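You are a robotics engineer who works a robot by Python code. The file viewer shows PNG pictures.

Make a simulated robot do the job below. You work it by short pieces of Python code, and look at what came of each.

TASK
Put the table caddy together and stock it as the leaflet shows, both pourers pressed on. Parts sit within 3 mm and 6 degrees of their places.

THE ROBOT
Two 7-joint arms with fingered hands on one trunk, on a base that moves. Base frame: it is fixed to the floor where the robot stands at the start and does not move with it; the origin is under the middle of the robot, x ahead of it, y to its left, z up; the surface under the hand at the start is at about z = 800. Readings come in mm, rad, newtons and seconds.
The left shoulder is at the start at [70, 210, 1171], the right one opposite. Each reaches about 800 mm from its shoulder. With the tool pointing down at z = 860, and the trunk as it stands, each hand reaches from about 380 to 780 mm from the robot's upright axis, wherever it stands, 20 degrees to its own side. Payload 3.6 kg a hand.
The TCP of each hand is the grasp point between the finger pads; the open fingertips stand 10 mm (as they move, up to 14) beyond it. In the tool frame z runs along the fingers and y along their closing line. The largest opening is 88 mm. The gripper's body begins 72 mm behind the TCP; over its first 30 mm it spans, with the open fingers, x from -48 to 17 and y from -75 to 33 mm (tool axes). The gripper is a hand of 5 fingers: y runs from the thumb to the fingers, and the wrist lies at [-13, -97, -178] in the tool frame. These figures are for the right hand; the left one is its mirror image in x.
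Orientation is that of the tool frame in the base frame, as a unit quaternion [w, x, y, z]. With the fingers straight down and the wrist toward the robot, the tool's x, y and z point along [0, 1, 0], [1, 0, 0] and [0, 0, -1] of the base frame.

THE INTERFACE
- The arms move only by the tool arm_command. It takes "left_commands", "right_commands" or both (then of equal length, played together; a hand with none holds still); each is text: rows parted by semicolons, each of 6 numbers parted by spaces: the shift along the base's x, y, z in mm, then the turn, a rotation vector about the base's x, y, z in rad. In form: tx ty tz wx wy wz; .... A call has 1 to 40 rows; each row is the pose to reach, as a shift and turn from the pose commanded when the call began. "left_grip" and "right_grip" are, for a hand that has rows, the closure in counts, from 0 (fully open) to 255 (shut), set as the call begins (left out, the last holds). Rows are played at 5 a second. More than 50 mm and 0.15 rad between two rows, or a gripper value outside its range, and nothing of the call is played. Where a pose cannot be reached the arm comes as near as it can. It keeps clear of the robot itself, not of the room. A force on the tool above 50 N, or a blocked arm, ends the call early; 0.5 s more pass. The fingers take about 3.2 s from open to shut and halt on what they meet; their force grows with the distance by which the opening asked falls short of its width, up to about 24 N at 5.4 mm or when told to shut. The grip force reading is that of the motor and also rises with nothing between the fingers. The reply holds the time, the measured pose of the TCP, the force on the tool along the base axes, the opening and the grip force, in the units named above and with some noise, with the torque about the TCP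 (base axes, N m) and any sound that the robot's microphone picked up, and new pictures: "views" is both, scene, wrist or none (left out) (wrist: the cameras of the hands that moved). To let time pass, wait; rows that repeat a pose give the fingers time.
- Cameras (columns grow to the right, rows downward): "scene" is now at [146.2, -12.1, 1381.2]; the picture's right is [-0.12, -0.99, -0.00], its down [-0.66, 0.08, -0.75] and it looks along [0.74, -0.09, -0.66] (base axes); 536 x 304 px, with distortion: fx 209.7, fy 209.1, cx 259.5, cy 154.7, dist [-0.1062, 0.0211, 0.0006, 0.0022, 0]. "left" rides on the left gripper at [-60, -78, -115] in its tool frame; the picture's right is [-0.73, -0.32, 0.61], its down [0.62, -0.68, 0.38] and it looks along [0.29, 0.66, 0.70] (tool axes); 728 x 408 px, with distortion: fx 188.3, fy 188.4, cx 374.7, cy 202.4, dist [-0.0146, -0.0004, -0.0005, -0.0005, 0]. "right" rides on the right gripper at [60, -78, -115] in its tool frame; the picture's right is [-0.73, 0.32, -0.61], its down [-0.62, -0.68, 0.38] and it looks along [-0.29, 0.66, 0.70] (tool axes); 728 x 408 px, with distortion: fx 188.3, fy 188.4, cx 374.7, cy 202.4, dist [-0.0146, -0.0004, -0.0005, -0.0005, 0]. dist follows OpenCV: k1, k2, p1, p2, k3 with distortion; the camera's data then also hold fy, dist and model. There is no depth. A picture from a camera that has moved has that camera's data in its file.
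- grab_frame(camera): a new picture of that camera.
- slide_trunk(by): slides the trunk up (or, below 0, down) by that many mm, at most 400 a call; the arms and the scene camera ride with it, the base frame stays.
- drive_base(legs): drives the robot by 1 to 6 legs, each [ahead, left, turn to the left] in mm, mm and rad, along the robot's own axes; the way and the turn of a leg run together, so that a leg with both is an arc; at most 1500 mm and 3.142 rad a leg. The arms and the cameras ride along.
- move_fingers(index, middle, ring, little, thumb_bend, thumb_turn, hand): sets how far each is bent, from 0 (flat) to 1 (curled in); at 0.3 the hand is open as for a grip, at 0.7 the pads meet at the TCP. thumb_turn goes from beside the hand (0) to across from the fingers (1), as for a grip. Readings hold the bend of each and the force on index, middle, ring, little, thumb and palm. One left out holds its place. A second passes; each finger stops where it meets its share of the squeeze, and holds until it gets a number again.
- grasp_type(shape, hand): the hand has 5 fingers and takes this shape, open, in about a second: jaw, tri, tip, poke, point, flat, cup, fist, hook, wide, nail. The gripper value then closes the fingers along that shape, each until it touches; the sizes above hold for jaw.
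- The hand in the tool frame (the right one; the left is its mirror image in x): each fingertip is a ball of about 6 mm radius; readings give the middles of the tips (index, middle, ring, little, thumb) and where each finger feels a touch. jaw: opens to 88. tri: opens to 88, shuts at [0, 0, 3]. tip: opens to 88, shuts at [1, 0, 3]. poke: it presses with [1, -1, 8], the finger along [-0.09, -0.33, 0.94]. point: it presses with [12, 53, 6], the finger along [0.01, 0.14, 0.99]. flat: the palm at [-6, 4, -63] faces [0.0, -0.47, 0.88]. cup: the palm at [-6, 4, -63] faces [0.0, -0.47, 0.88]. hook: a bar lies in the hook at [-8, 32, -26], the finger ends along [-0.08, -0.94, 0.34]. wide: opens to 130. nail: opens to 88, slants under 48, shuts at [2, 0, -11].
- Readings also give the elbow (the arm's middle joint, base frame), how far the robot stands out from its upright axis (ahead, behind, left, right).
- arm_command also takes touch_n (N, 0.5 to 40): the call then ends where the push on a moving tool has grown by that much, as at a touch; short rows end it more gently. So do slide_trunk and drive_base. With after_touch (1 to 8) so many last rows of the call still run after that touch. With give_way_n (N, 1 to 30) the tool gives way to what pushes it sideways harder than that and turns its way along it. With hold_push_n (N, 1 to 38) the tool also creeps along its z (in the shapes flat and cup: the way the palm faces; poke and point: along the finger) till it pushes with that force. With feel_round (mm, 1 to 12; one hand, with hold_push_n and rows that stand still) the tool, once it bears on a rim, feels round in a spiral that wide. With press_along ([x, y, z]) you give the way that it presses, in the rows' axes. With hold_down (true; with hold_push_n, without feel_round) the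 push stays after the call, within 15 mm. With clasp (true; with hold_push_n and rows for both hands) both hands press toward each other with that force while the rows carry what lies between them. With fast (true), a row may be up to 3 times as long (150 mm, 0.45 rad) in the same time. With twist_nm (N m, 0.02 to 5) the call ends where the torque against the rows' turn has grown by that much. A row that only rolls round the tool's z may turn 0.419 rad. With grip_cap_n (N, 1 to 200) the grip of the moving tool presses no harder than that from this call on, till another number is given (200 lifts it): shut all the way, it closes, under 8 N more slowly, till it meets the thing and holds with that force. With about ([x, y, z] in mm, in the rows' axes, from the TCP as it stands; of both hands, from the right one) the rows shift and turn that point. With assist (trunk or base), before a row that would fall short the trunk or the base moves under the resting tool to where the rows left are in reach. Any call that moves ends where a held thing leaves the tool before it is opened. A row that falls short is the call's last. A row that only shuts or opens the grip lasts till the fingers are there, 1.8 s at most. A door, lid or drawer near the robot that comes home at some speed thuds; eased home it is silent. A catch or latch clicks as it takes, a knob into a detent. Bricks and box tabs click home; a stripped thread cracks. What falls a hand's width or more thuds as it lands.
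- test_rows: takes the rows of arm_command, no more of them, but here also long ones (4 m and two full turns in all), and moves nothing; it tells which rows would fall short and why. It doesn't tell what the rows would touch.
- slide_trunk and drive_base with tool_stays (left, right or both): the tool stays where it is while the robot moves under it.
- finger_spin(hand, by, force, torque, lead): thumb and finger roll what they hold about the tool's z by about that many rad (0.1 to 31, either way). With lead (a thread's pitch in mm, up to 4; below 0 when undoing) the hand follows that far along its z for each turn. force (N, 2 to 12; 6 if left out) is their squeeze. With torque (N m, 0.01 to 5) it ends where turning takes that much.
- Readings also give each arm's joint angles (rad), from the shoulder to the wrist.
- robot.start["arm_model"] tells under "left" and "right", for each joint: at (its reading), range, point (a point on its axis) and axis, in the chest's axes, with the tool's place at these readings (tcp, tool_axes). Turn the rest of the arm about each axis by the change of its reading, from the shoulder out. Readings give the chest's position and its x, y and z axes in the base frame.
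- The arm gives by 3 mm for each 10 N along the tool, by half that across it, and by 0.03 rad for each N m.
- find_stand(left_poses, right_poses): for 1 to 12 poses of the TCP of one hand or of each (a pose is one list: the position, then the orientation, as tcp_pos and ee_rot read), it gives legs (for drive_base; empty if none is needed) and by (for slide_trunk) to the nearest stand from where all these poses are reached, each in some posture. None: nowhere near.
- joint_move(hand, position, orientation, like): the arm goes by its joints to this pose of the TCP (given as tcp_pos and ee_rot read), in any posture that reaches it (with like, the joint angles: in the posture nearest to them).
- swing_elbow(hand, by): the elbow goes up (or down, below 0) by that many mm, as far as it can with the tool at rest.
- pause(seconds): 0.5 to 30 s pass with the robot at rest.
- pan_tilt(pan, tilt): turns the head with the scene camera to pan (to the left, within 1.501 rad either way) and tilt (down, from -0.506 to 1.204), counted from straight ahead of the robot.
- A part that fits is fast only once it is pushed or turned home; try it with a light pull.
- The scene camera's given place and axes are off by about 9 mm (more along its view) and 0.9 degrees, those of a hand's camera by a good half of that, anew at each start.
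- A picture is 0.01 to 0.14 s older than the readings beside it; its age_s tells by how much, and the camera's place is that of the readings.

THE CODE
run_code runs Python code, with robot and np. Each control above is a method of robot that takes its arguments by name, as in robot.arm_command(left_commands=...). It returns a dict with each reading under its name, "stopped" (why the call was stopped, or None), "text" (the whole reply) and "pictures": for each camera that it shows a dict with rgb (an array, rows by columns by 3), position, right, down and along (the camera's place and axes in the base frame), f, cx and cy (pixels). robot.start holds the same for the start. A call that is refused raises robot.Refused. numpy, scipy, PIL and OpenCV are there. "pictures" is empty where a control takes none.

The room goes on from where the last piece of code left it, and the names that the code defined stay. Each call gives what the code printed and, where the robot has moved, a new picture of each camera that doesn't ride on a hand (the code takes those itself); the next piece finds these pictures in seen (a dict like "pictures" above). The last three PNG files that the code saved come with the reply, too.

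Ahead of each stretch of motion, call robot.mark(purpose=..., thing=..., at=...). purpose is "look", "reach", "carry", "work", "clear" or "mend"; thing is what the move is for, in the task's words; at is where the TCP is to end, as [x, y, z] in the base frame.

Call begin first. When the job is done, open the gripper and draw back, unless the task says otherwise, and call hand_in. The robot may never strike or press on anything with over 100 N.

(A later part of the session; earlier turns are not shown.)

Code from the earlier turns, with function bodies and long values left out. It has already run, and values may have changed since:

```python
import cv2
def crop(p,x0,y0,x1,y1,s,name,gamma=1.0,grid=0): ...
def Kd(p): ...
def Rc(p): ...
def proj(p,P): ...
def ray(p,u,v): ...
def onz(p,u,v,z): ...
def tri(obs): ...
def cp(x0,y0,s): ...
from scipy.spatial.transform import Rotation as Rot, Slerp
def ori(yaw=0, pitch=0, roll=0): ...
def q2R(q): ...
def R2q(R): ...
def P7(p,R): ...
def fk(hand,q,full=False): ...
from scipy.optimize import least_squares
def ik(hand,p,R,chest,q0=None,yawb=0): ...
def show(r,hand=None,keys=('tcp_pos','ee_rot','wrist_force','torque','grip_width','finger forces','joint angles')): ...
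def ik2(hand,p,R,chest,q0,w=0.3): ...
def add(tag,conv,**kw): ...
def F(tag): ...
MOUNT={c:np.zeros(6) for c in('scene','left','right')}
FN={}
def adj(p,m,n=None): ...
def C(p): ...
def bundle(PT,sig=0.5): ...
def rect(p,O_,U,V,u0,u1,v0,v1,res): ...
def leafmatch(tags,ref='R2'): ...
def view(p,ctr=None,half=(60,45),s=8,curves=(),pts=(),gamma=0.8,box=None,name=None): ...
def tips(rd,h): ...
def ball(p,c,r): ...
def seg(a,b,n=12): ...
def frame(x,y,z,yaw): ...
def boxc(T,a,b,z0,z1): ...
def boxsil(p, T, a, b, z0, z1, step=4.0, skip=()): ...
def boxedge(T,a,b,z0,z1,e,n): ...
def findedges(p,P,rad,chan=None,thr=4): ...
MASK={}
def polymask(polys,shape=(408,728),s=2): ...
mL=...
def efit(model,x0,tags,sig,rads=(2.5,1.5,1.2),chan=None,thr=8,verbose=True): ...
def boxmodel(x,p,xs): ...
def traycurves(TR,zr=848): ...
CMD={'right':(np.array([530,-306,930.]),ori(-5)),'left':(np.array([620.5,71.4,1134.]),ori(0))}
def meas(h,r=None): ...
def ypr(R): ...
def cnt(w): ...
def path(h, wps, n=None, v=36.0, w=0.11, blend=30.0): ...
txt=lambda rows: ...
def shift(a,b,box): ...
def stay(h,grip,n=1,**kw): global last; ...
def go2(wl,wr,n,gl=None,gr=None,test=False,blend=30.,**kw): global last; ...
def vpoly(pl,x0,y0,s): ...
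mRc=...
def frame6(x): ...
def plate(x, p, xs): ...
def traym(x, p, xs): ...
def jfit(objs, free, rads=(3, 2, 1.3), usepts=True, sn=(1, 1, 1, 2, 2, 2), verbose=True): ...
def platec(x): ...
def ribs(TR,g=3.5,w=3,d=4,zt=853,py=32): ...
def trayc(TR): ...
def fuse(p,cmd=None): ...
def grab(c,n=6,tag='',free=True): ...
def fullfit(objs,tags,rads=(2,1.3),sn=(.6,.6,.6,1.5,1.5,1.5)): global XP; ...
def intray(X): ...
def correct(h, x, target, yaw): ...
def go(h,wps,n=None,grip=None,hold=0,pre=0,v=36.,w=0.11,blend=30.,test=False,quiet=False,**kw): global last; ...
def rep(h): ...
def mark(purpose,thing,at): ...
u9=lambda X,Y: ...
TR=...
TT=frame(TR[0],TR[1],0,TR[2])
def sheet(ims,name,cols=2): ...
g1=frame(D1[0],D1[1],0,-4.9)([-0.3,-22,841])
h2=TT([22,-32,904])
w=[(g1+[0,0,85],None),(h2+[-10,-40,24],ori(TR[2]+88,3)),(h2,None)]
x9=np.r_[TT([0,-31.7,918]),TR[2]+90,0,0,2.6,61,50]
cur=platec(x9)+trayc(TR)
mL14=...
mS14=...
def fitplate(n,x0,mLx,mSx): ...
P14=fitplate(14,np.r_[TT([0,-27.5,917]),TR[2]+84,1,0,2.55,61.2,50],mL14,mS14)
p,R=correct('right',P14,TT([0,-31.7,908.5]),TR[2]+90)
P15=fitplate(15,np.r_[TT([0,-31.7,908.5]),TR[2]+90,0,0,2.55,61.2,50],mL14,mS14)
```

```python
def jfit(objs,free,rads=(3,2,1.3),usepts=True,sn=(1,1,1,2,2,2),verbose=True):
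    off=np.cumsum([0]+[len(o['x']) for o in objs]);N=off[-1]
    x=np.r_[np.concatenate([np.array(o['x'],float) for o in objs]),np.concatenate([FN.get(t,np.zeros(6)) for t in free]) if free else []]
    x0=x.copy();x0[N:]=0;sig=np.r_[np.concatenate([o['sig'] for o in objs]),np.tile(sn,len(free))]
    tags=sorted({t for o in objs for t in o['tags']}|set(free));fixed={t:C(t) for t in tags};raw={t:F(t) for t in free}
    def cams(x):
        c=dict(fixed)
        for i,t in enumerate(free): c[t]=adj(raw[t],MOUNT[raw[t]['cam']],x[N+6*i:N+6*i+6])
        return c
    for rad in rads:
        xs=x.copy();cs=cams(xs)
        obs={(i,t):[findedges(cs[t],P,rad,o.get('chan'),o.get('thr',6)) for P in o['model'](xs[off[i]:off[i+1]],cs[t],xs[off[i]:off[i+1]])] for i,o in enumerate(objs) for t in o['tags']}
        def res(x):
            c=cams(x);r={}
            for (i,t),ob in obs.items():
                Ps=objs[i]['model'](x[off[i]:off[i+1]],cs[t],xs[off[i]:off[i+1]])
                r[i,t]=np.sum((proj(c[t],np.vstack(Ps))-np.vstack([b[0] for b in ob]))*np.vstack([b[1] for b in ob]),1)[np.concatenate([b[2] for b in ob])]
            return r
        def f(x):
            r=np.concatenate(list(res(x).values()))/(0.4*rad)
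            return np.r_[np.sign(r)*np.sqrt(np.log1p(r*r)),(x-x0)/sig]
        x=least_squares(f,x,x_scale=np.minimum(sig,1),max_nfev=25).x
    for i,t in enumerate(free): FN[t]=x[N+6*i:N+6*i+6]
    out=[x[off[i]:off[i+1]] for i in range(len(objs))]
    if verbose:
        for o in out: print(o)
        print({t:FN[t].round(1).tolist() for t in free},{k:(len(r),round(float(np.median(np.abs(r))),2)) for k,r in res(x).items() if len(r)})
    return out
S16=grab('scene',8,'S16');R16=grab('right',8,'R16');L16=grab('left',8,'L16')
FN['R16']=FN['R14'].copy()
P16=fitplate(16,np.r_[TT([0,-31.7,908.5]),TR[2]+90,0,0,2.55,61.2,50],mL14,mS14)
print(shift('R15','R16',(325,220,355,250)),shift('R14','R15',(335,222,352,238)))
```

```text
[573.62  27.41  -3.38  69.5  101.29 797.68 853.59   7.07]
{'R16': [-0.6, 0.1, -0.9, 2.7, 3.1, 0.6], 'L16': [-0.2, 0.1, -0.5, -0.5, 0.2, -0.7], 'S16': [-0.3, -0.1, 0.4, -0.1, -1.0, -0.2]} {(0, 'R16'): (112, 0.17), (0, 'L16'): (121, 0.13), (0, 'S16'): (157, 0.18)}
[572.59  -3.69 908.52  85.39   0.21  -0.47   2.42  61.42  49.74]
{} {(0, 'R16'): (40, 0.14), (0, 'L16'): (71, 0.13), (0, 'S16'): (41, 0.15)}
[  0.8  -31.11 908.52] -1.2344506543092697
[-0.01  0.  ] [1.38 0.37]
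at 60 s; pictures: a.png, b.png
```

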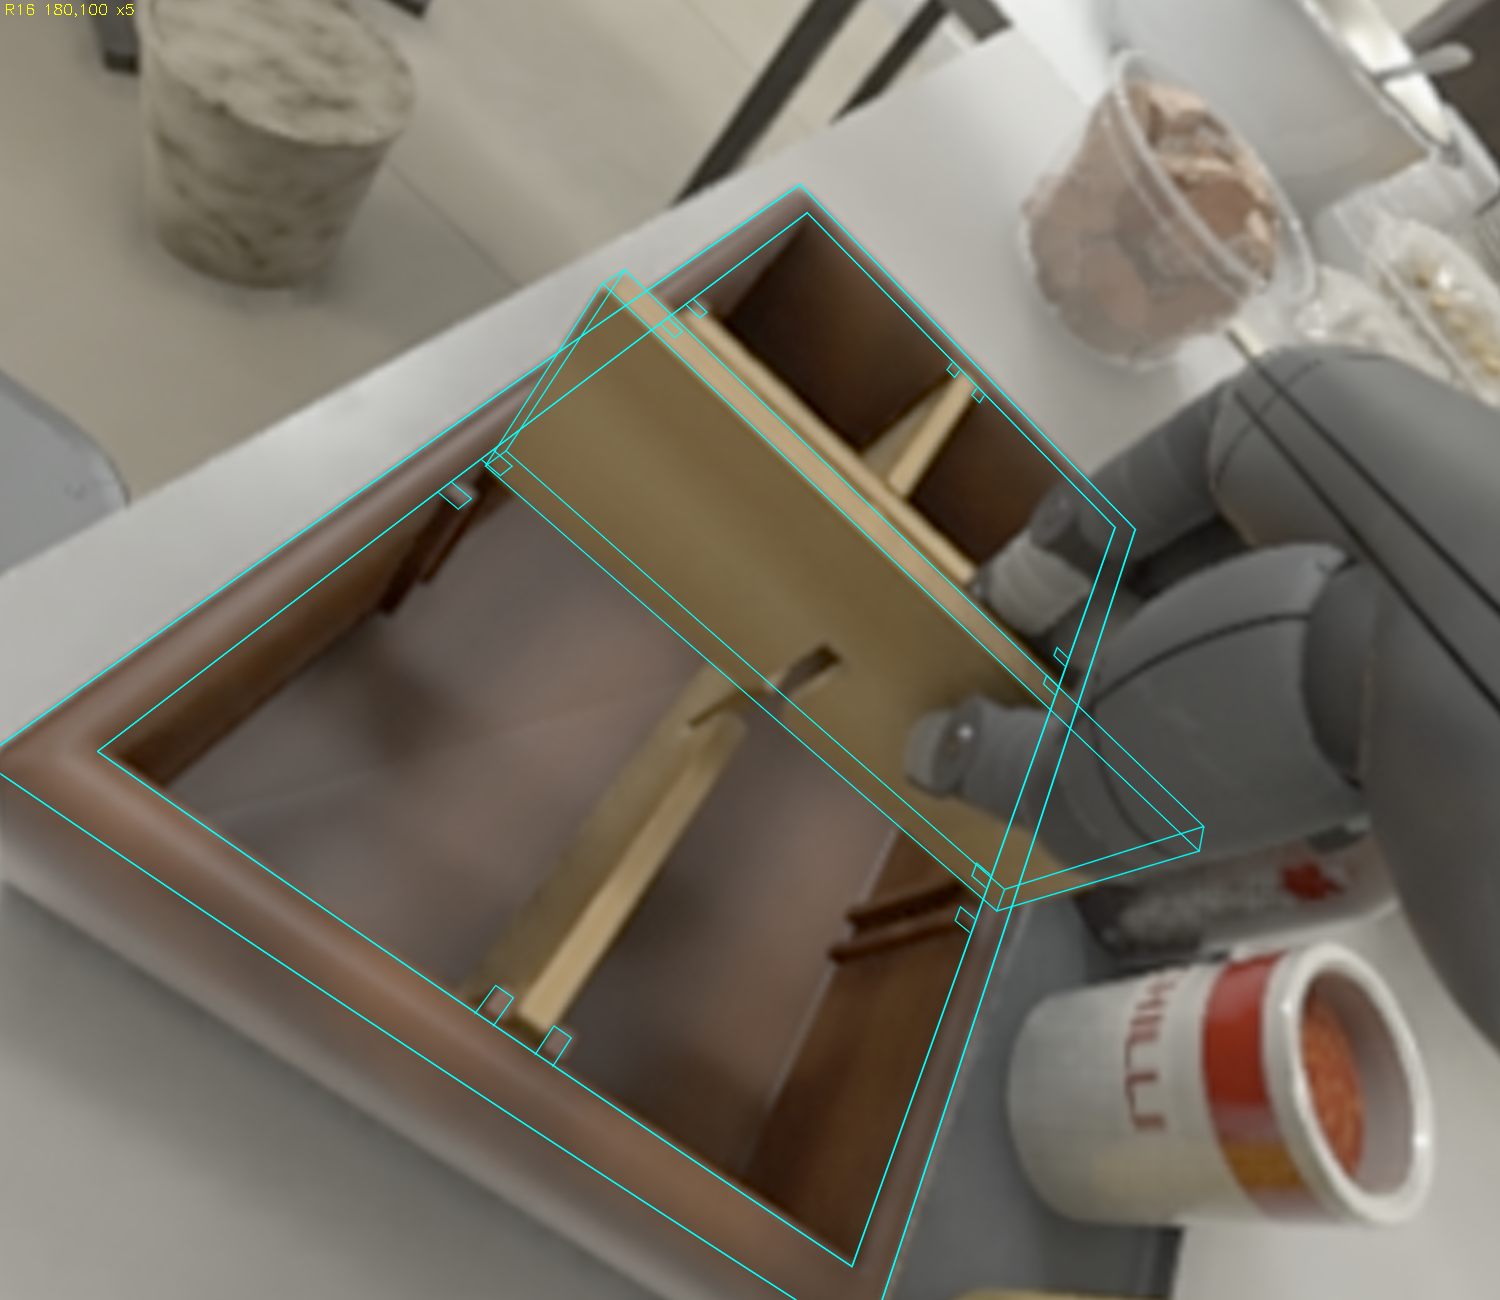

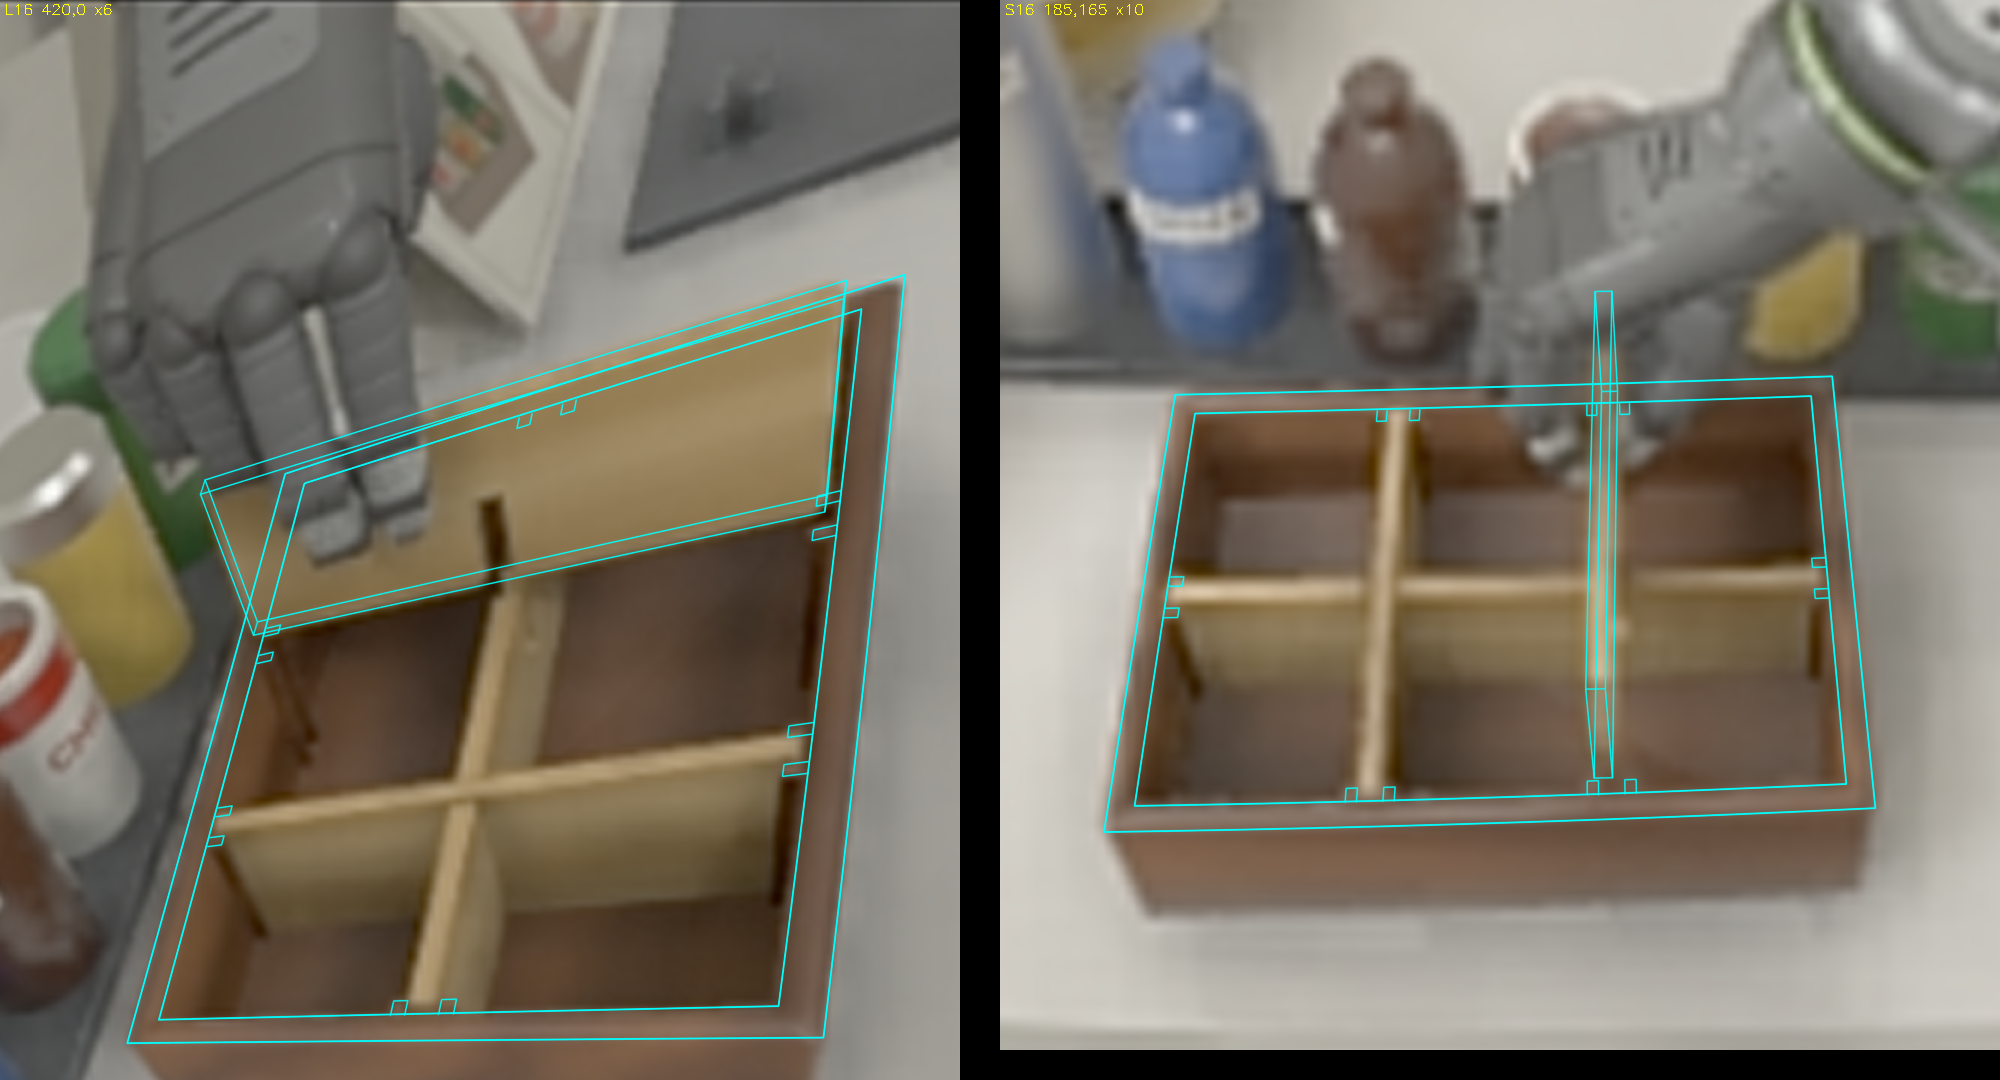

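```python
x=(P15+2*P16)/3
p,R=correct('right',x,TT([0,-31.7,907]),TR[2]+90);print(p,ypr(R))
go('right',[(p,R),(p-[0,0,12],None)],n=7,blend=1,touch_n=2.5)
R17=grab('right',4,'R17');L17=grab('left',4,'L17');FN['L17']=FN['L16'];FN['R17']=FN['R16']
x=np.r_[TT([0,-31.7,895]),TR[2]+90,0,0,2.55,61.2,50]
sheet([view(C('R17'),box=(200,120,450,340),s=4,gamma=0.6,curves=platec(x)),view(C('L17'),box=(420,20,580,167),s=6,gamma=0.6,curves=platec(x))],'a.png')
```

```text
[592.66  -6.58 891.88] [92.46  6.15  0.37]
right stopped: None t 61.8 pos [593.3  -5.6 881. ] ypr [92.61  6.32  0.54] | cmd [592.66  -6.58 879.88] [92.46  6.15  0.37]
    {'wrist_force': [-0.4, 0.5, -0.4], 'torque': [0.0, 0.02, -0.03], 'grip_width': 0.0, 'finger_force': 23.7, 'finger forces': [9.8, 12.8, 0.0, 0.0, 22.8, 0.1], 'fingertips': [[4.5, 6.5, 3.1], [-8.4, 4.7, 3.2], [-20.8, -3.8, -55.2], [-30.8, -5.5, -59.0], [-1.3, -6.5, 2.6]], 'touch': [[4.8, 2.8, 3.1], [-7.3, 0.3, 3.1], None, None, [-1.0, -2.9, 2.4]], 'joint angles': [1.422, 0.627, -1.759, 1.655, 2.011, -0.724, -0.885], 'elbow': [446.8, -349.3, 1126.8]}
    {'chest position': [118.2, 14.9, 1171.5]}
at 62 s; pictures: scene, a.png
```

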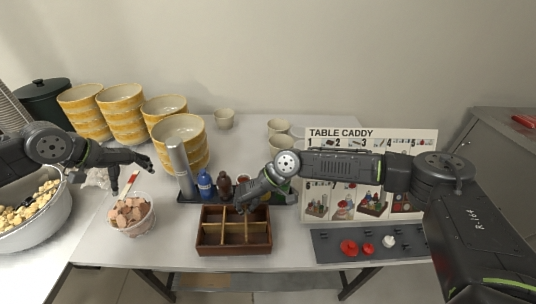

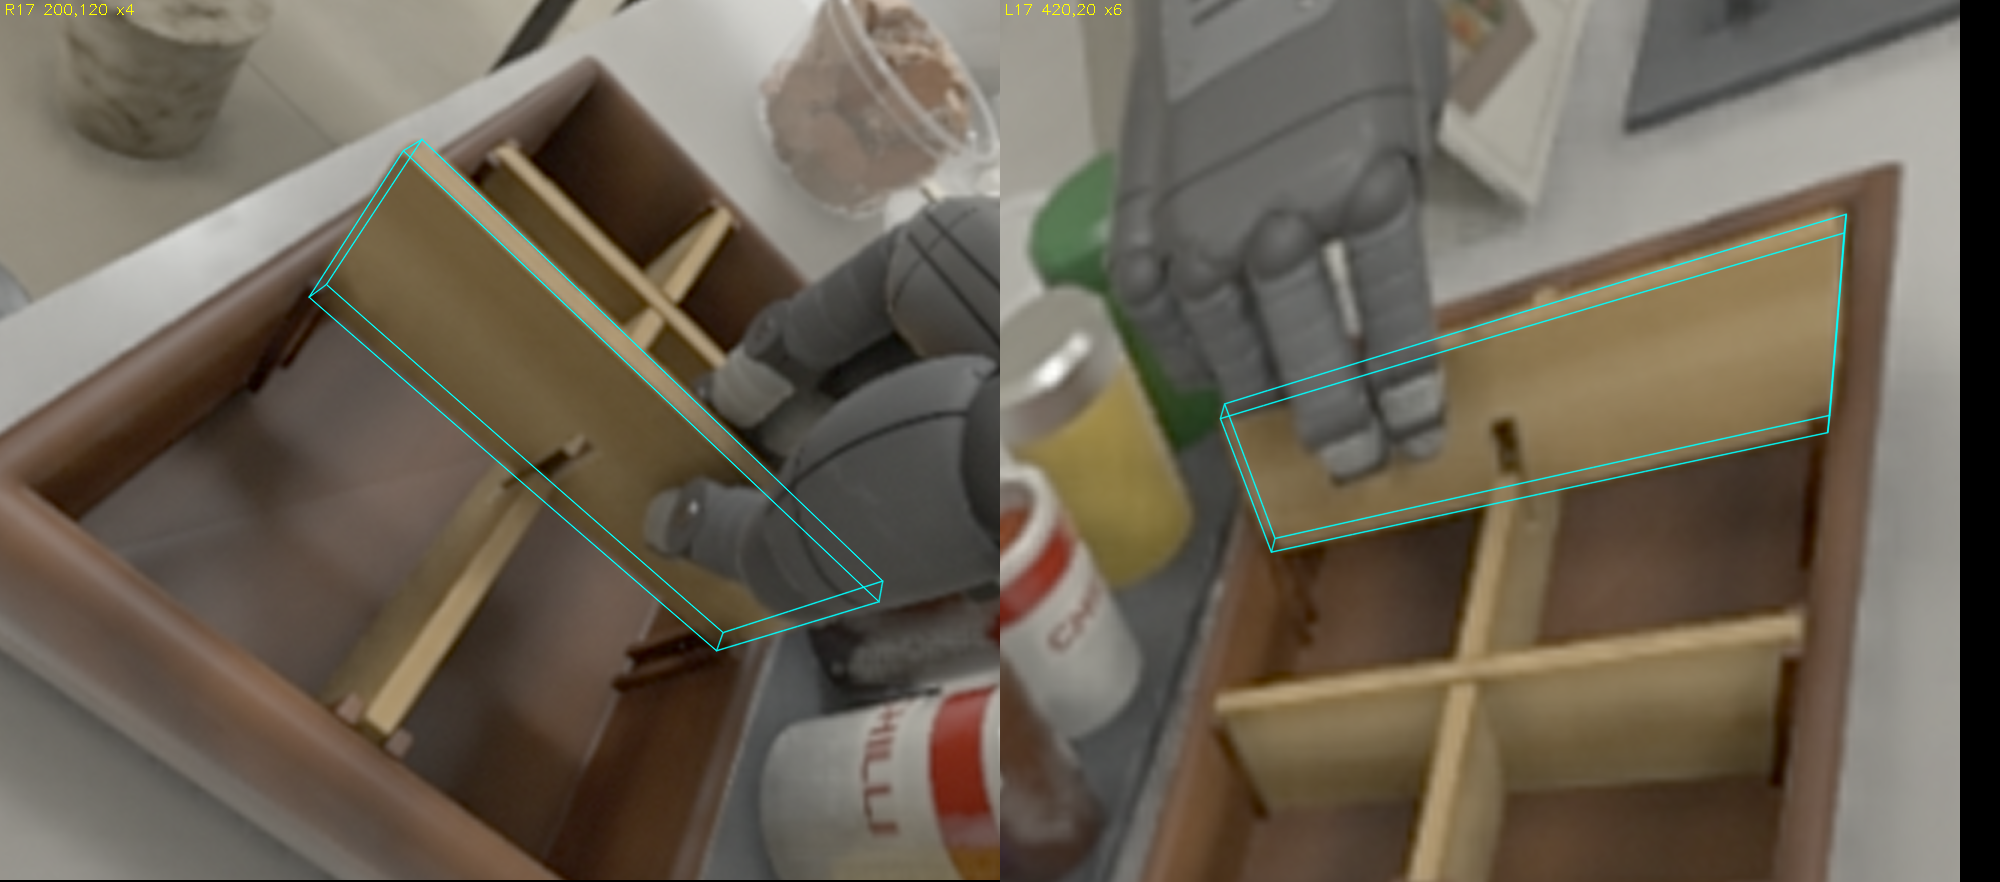

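```python
go('right',[(CMD['right'][0]-[0,0,44],None)],n=11,touch_n=4)
R18=grab('right',6,'R18',False);L18=grab('left',4,'L18');FN['L18']=FN['L16']
x=np.r_[TT([0,-31.7,854.5]),TR[2]+90,0,0,2.5,61,50]
sheet([view(C('R18'),box=(200,120,450,340),s=4,gamma=0.6),view(C('L18'),box=(420,20,580,167),s=6,gamma=0.6,curves=platec(x))],'a.png')
view(C('R18'),box=(0,0,728,408),s=2,gamma=0.7,name='b.png')
view(C('L13'),box=(0,0,728,408),s=2.5,gamma=0.7,name='c.png');
```

```text
right stopped: stopped in row 11 (right hand): the force on the tool changed by as much as was asked; the commanded pose now lies on the row's line, as far along as the tool got t 64.7 pos [591.7  -7.4 841.2] ypr [92.5   6.32  0.55] | cmd [592.66  -6.58 841.2 ] [92.46  6.15  0.37]
    {'wrist_force': [0.2, 2.2, 0.9], 'torque': [-0.03, 0.0, -0.06], 'grip_width': 0.0, 'finger_force': 24.0, 'finger forces': [10.2, 14.5, 0.1, 0.0, 23.5, 0.1], 'fingertips': [[4.5, 6.5, 3.1], [-7.8, 4.4, 3.5], [-20.8, -3.8, -55.2], [-30.8, -5.5, -59.0], [-2.3, -6.3, 2.9]], 'touch': [[5.3, 2.9, 2.9], [-7.5, 1.6, 3.0], None, None, [-2.1, -2.8, 2.3]], 'joint angles': [1.328, 0.602, -1.752, 1.592, 1.983, -0.695, -0.946], 'elbow': [444.9, -348.6, 1104.7]}
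    {'chest position': [118.2, 15.1, 1171.4]}
at 65 s; pictures: scene, a.png, b.png, c.png
```

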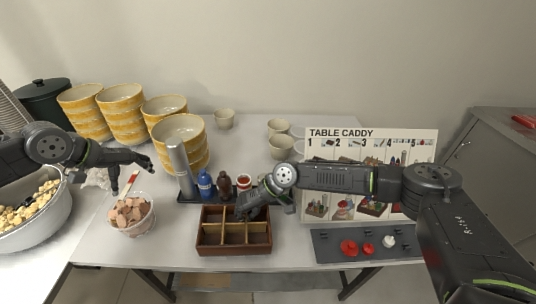

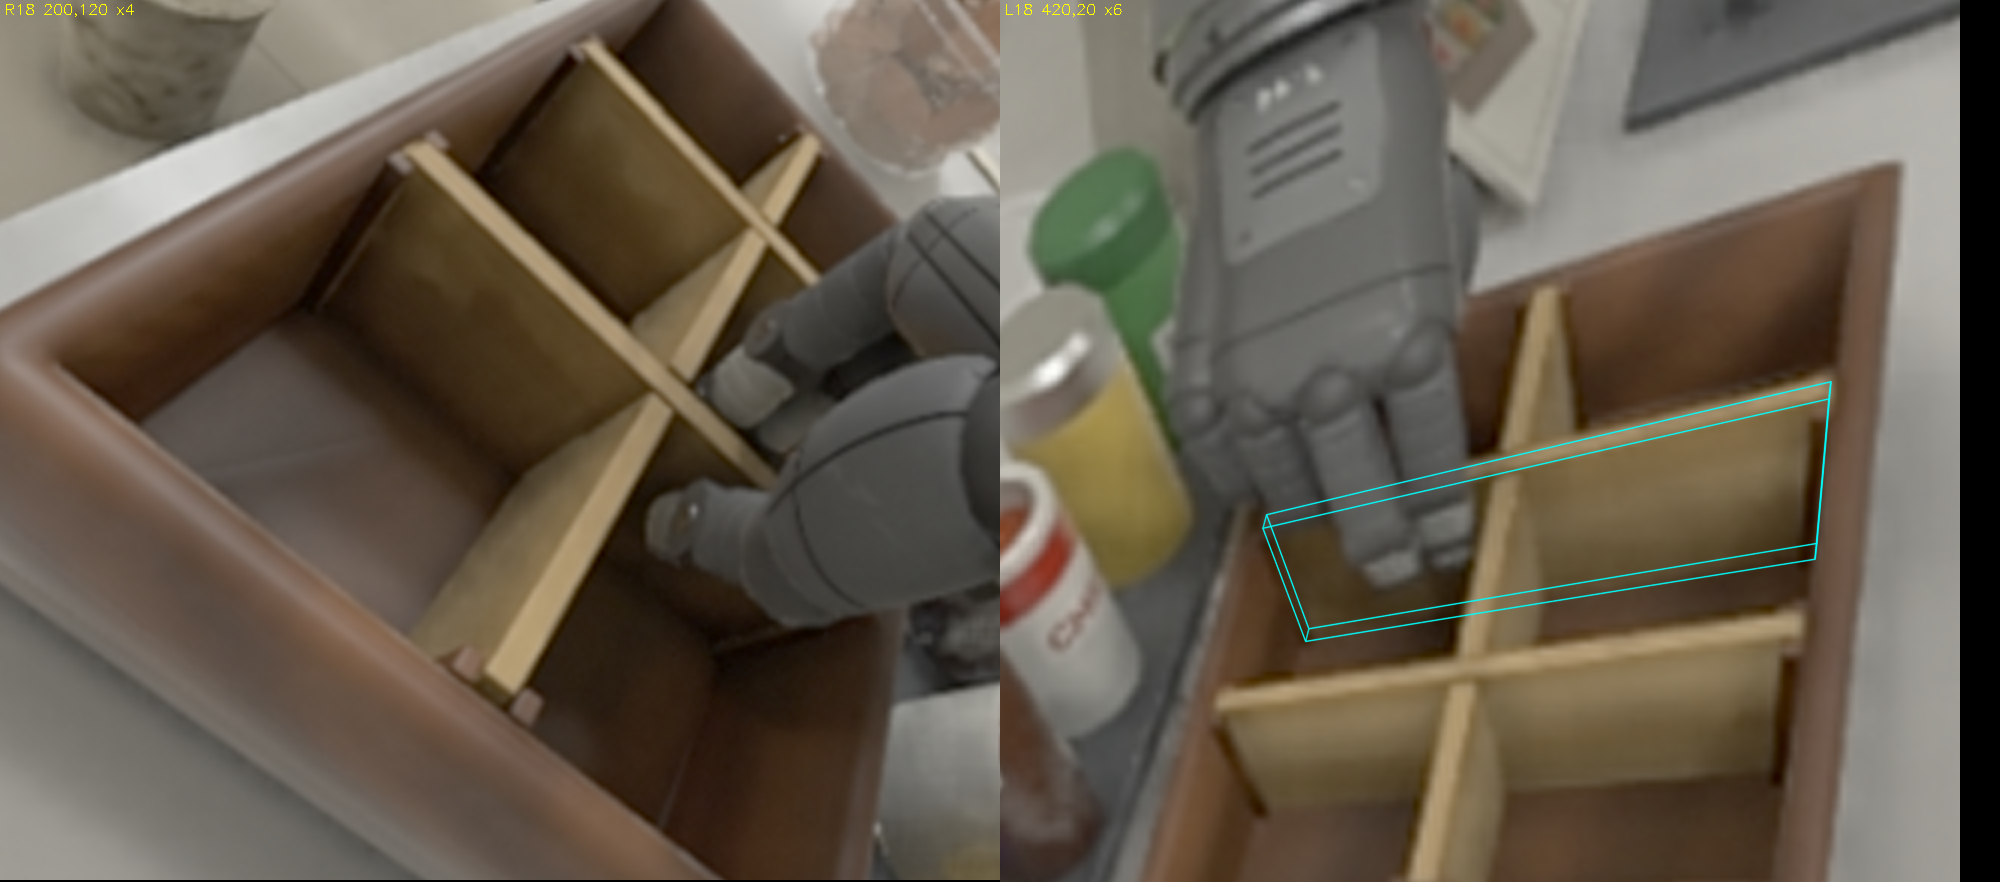

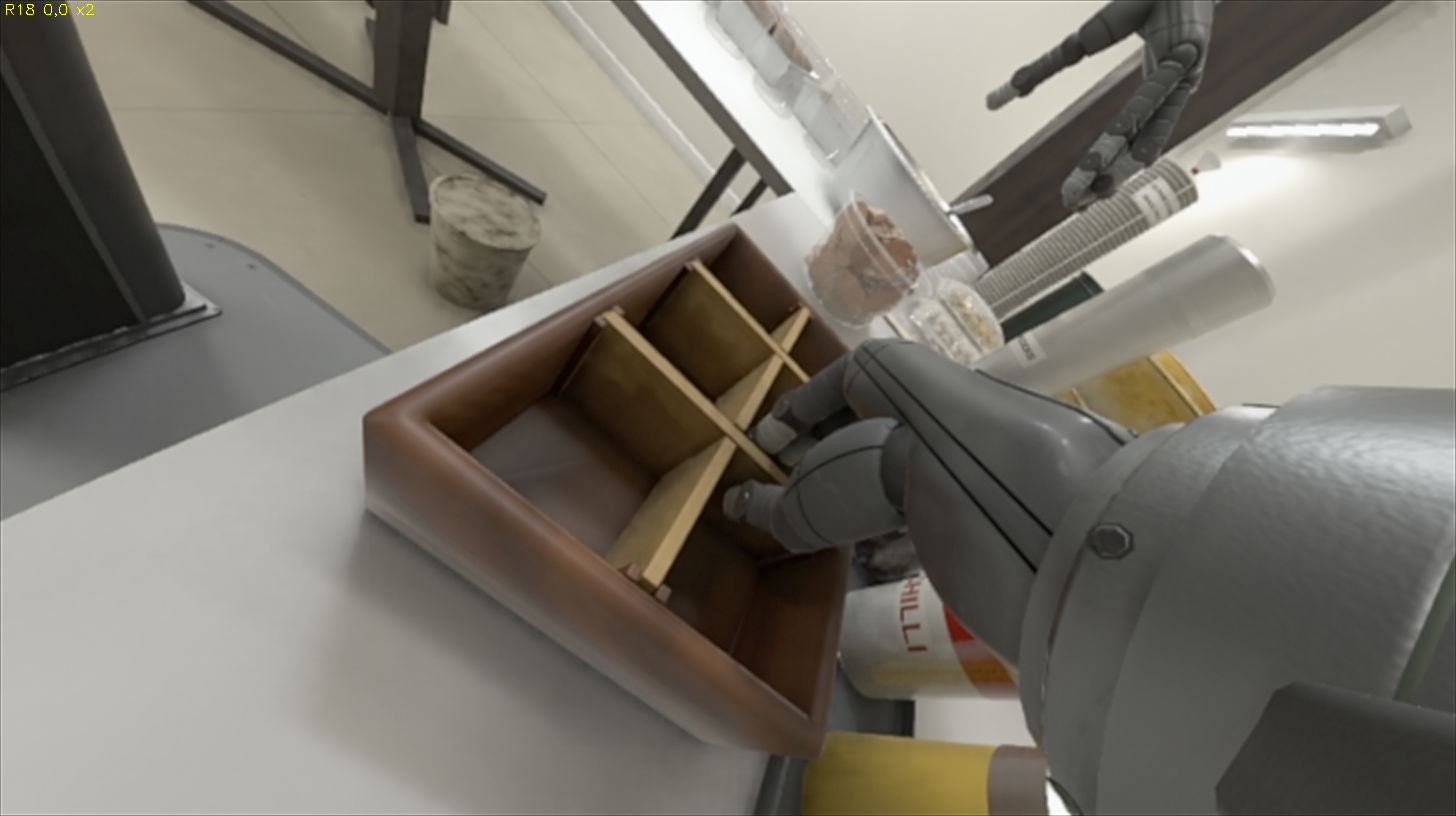

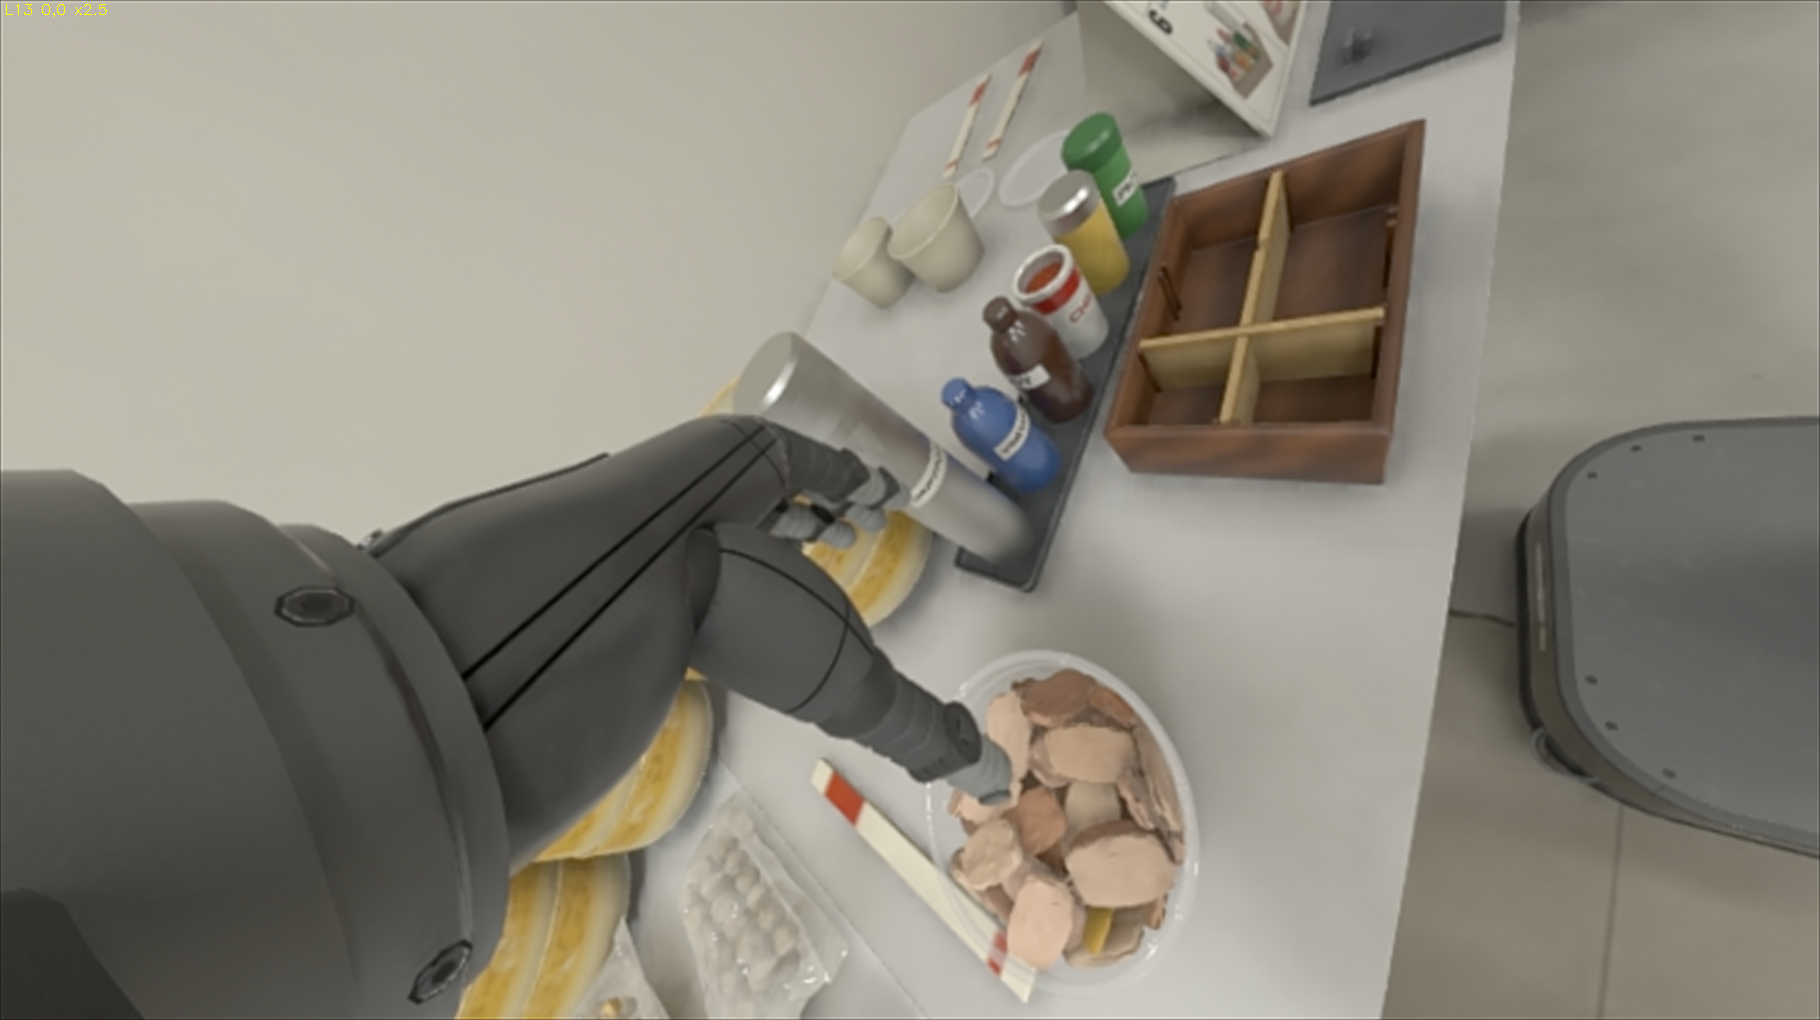

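```python
def revT(x):
    R=Rot.from_rotvec(np.radians([x[3],x[4],0])).as_matrix();o=np.array(x[:3]);return R,o
_sil={}
def revsil(prof,x,p):
    # list of (i0,i1,t array,angle array) on the outline
    key=(prof.__name__,np.array(x).tobytes(),p['position'].tobytes())
    if key in _sil: return _sil[key]
    R,o=revT(x);pr=np.array(prof(x[5:]),float);c=R.T@(p['position']-o);d=np.hypot(c[0],c[1]);a0=np.arctan2(c[1],c[0]);cand=[]
    th=a0+np.linspace(0,2*np.pi,48,endpoint=False)+np.pi/2
    for i in range(len(pr)): cand.append((i,i,np.zeros(48),th))
    for i in range(len(pr)-1):
        dz=pr[i+1,1]-pr[i,1]
        if abs(dz)<4: continue
        k=(pr[i+1,0]-pr[i,0])/dz;cs=(pr[i,0]+k*(c[2]-pr[i,1]))/d
        if abs(cs)<1:
            n=max(2,int(abs(dz)/4));t=(np.arange(n)+.5)/n
            for s in(-1,1): cand.append((i,i+1,t,np.full(n,a0+s*np.arccos(cs))))
    rings=[proj(p,revpts(pr,R,o,cand[i])).astype(np.float32) for i in range(len(pr))]
    hulls=[cv2.convexHull(np.vstack(rings[i:i+2])) for i in range(len(pr)-1)]
    out=[]
    for cd in cand:
        uv=proj(p,revpts(pr,R,o,cd))
        ok=np.array([max(cv2.pointPolygonTest(h,(float(u),float(v)),True) for h in hulls)<0.08 for u,v in uv])
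        idx=np.flatnonzero(ok)
        for run in np.split(idx,np.flatnonzero(np.diff(idx)>1)+1):
            if len(run)>1: out.append((cd[0],cd[1],cd[2][run],cd[3][run]))
    _sil[key]=out;return out
def revpts(pr,R,o,cd):
    i,j,t,a=cd;rz=pr[i][None]*(1-t[:,None])+pr[j][None]*t[:,None]
    return np.c_[rz[:,0]*np.cos(a),rz[:,0]*np.sin(a),rz[:,1]]@R.T+o
def rev(prof):
    def m(x,p,xs):
        R,o=revT(x);pr=np.array(prof(x[5:]),float);return [revpts(pr,R,o,cd) for cd in revsil(prof,xs,p)]
    return m
def p_cyl(s): return [(s[0],0),(s[0],s[1])]
def p_cap(s): return [(s[0],0),(s[0],s[1]-s[3]),(s[2],s[1]-s[3]),(s[2],s[1]-3),(s[2]-2.5,s[1])]
def p_bot(s): return [(s[0]-2,0),(s[0],4),(s[0],s[3]),(s[4],s[5]),(s[2],s[6]),(s[2],s[1])]
OB={'tube':(p_cap,[735,184,802,0,0,23,235,24,35]),'blue':(p_bot,[728,118,802,0,0,23,117,9,75,18,92,102]),'brown':(p_bot,[713.5,55,802,0,0,23,117,9,75,18,92,102]),
    'chilli':(p_cyl,[711,-9,802,0,0,23,82]),'yellow':(p_cap,[703,-76,802,0,0,21,92,22,18]),'green':(p_cap,[695,-136,802,0,0,20,90,21,18])}
OB={k:(f,np.array(x,float)) for k,(f,x) in OB.items()}
def ocur(t,names=None): return [c for k in (names or OB) for c in rev(OB[k][0])(OB[k][1],C(t),OB[k][1])]
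MASK['L13']=mL;MASK['R6']=mRc;MASK['R18']=mRc
base=['S0','S1','S2','S7','L0','L1','L2','L7','R0','R1']
extra={'tube':['R5','R14','R16'],'blue':['R5'],'brown':['R5','R9'],'chilli':['R9','R14','R16'],'yellow':['R2','R14'],'green':['R2']}
for k,(f,x) in OB.items():
    print(k,end=' ')
    x,=jfit([dict(model=rev(f),x=x,sig=[5,5,1,.01,.01]+[3,8]+[3]*(len(x)-7),tags=base+extra[k])],[],rads=(3,2,1.3),verbose=False);OB[k]=(f,x);print(x)
sheet([view(C(t),box=b,s=s,curves=ocur(t),gamma=0.7) for t,b,s in(('S7',(160,130,300,215),7),('L7',(280,35,520,235),4),('R1',(80,0,300,200),4),('R5',(240,0,480,230),3.5))],'a.png')
```

```text
tube [736.73 183.23 800.7   -0.    -0.    24.73 235.67  25.12  35.71]
blue [728.79 119.5  800.6   -0.     0.    24.96 118.32  10.21  74.79  20.3
  91.6  103.71]
brown [713.12  55.67 801.52  -0.    -0.    25.09 117.01  10.52  74.11  20.23
  91.39 102.5 ]
chilli [712.33  -8.42 804.99  -0.    -0.    24.51  73.47]
yellow [705.35 -75.84 802.63  -0.     0.    23.19  90.67  23.49  17.66]
green [ 698.3  -136.8   802.59   -0.      0.     23.15   90.78   23.12   19.22]
at 65 s; pictures: a.png
```

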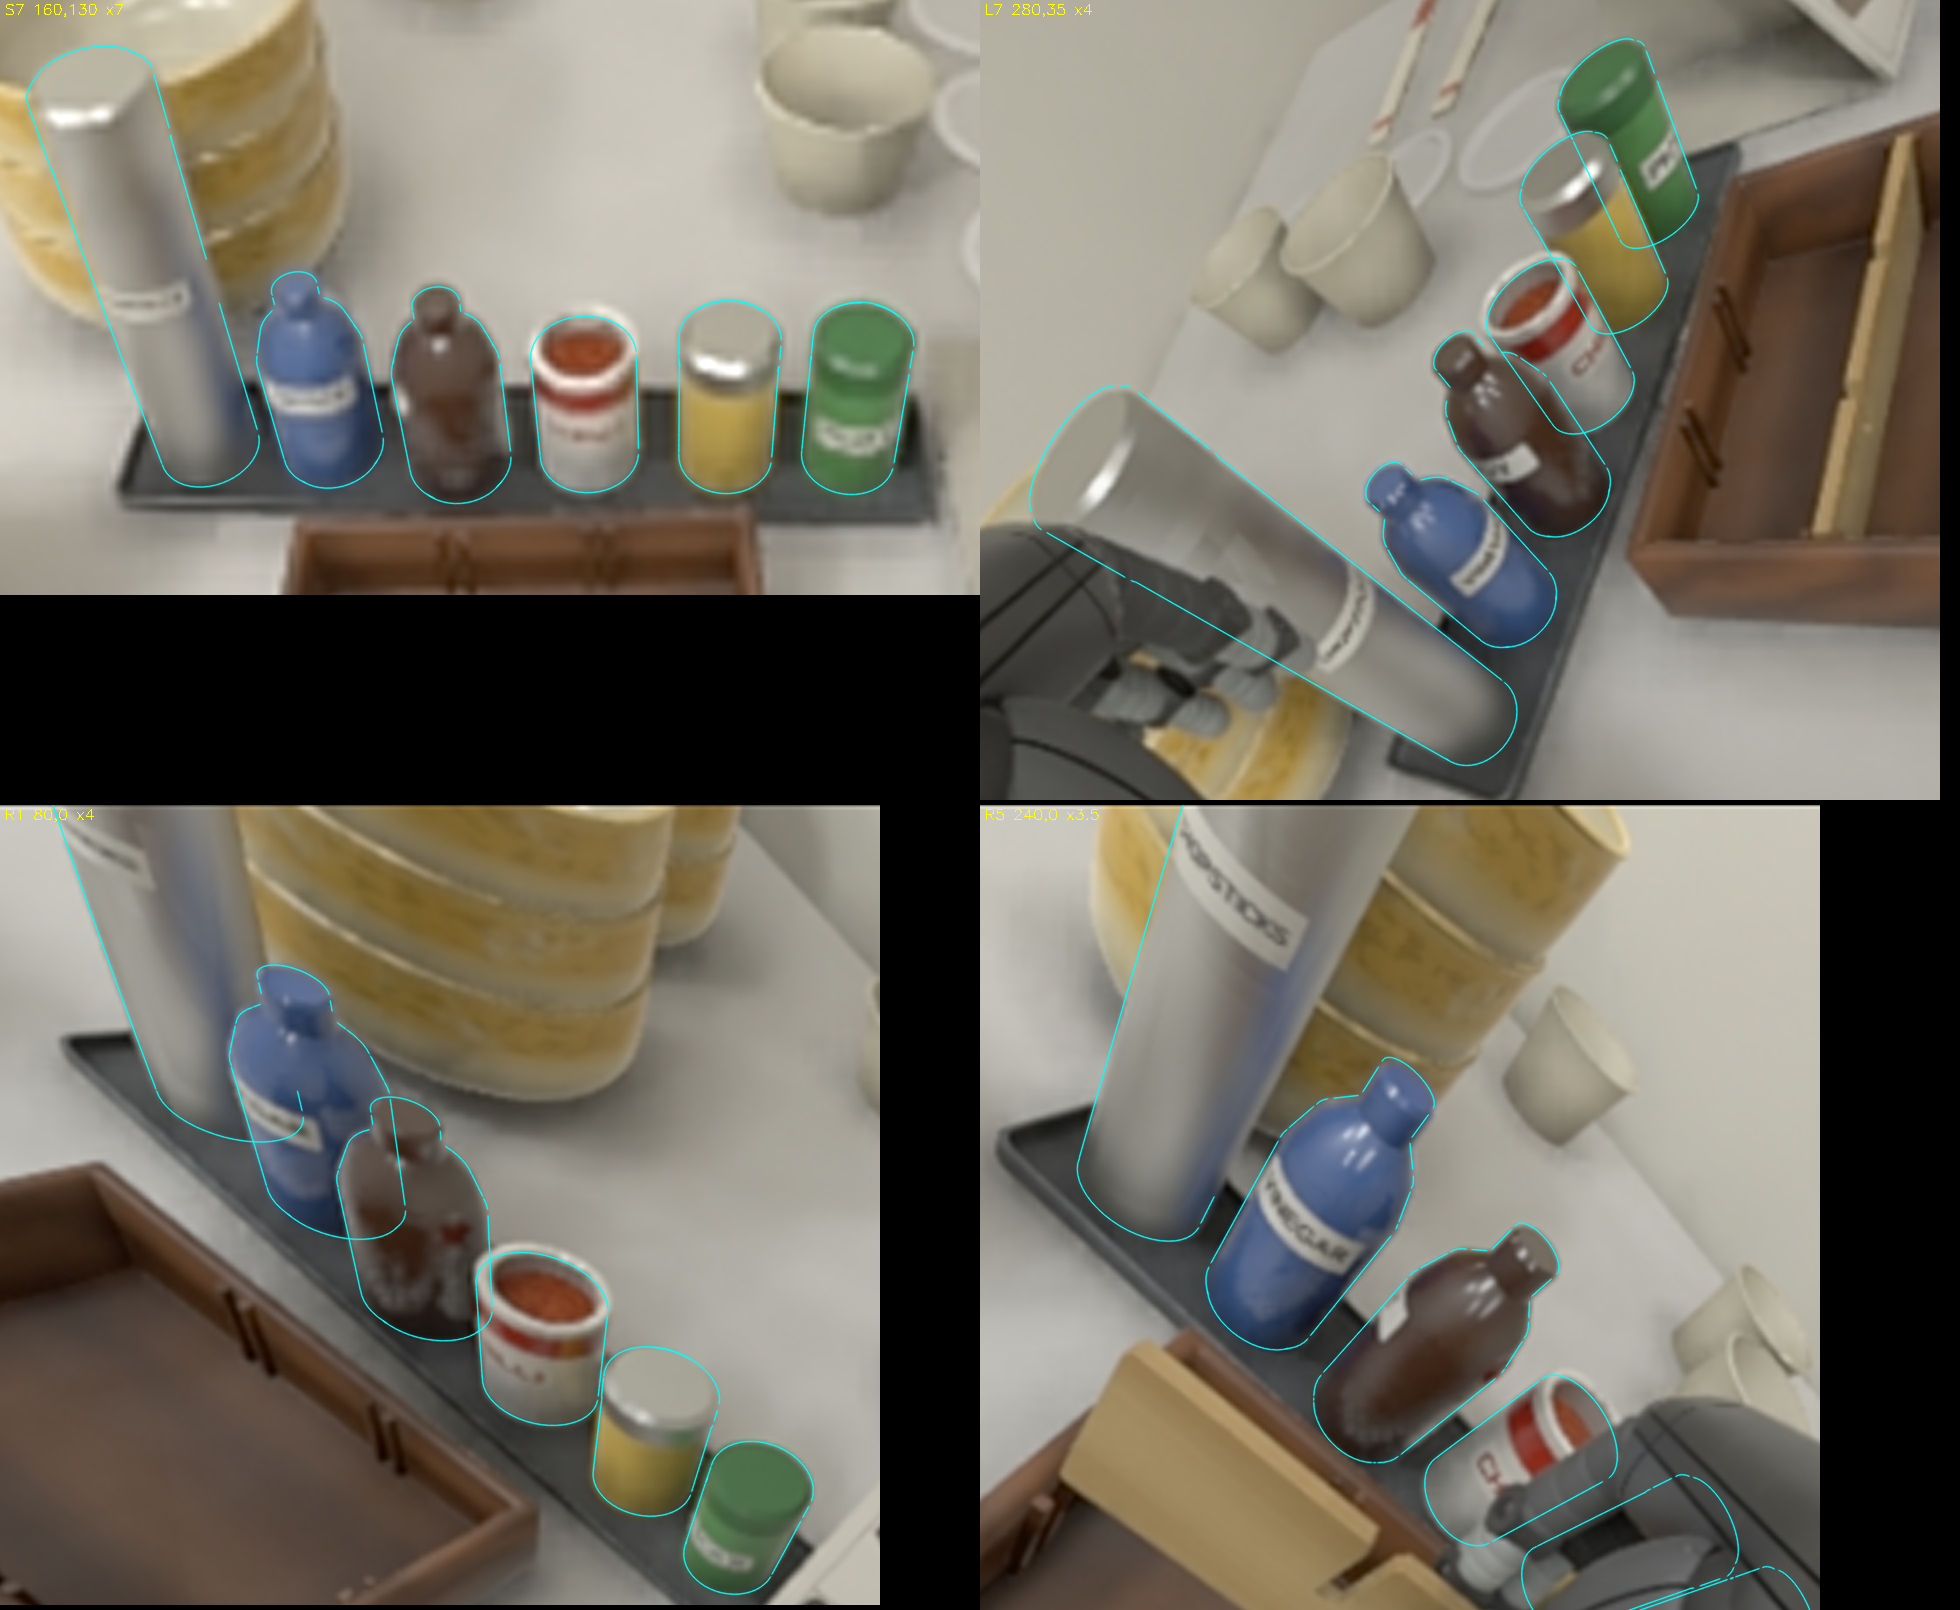

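```python
OB['chilli'][1][2]=802;OB['chilli'][1][6]=80
def unwrap(t,x,z0,z1,r=None,k=2.6,kz=4,label=''):
    p=C(t);R,o=revT(x);r=r or x[5]
    ph=np.arange(-180,180,1/k);zs=np.arange(z1,z0,-1/kz);a=np.radians(ph+180+TR[2])
    n=np.stack([np.cos(a),np.sin(a),0*a],1)@R.T
    G=o+r*n[None]+zs[:,None,None]*R[:,2]
    uv=proj(p,G.reshape(-1,3)).reshape(len(zs),len(ph),2).astype(np.float32)
    uv[np.sum((p['position']-G)*n[None],-1)<0]=-50
    b=cv2.remap(p['rgb'].astype(np.float32),uv[...,0],uv[...,1],cv2.INTER_CUBIC);b=np.clip(255*(np.clip(b,0,255)/255)**.8,0,255).astype(np.uint8).copy()
    for d in range(-180,180,10):
        X=int((d+180)*k);cv2.line(b,(X,0),(X,10 if d%30==0 else 5),(0,255,255),1)
        if d%30==0:cv2.putText(b,str(d),(X-12,22),0,0.4,(0,255,255),1)
    cv2.putText(b,t+' '+label,(4,b.shape[0]-6),0,0.5,(255,255,0),1);return b
ims=[]
for k,z,ts in(('tube',105,['R5','L7','R18','S7']),('blue',60,['R5','L7']),('brown',58,['R5','L7']),('chilli',38,['R9','R5','S7','L0']),('green',40,['R2','L0','L7','S7']),('yellow',40,['R2','L7'])):
    for t in ts: ims.append(unwrap(t,OB[k][1],z-22,z+22,label=k))
sheet(ims,'a.png')
```

```text
at 65 s; pictures: a.png
```

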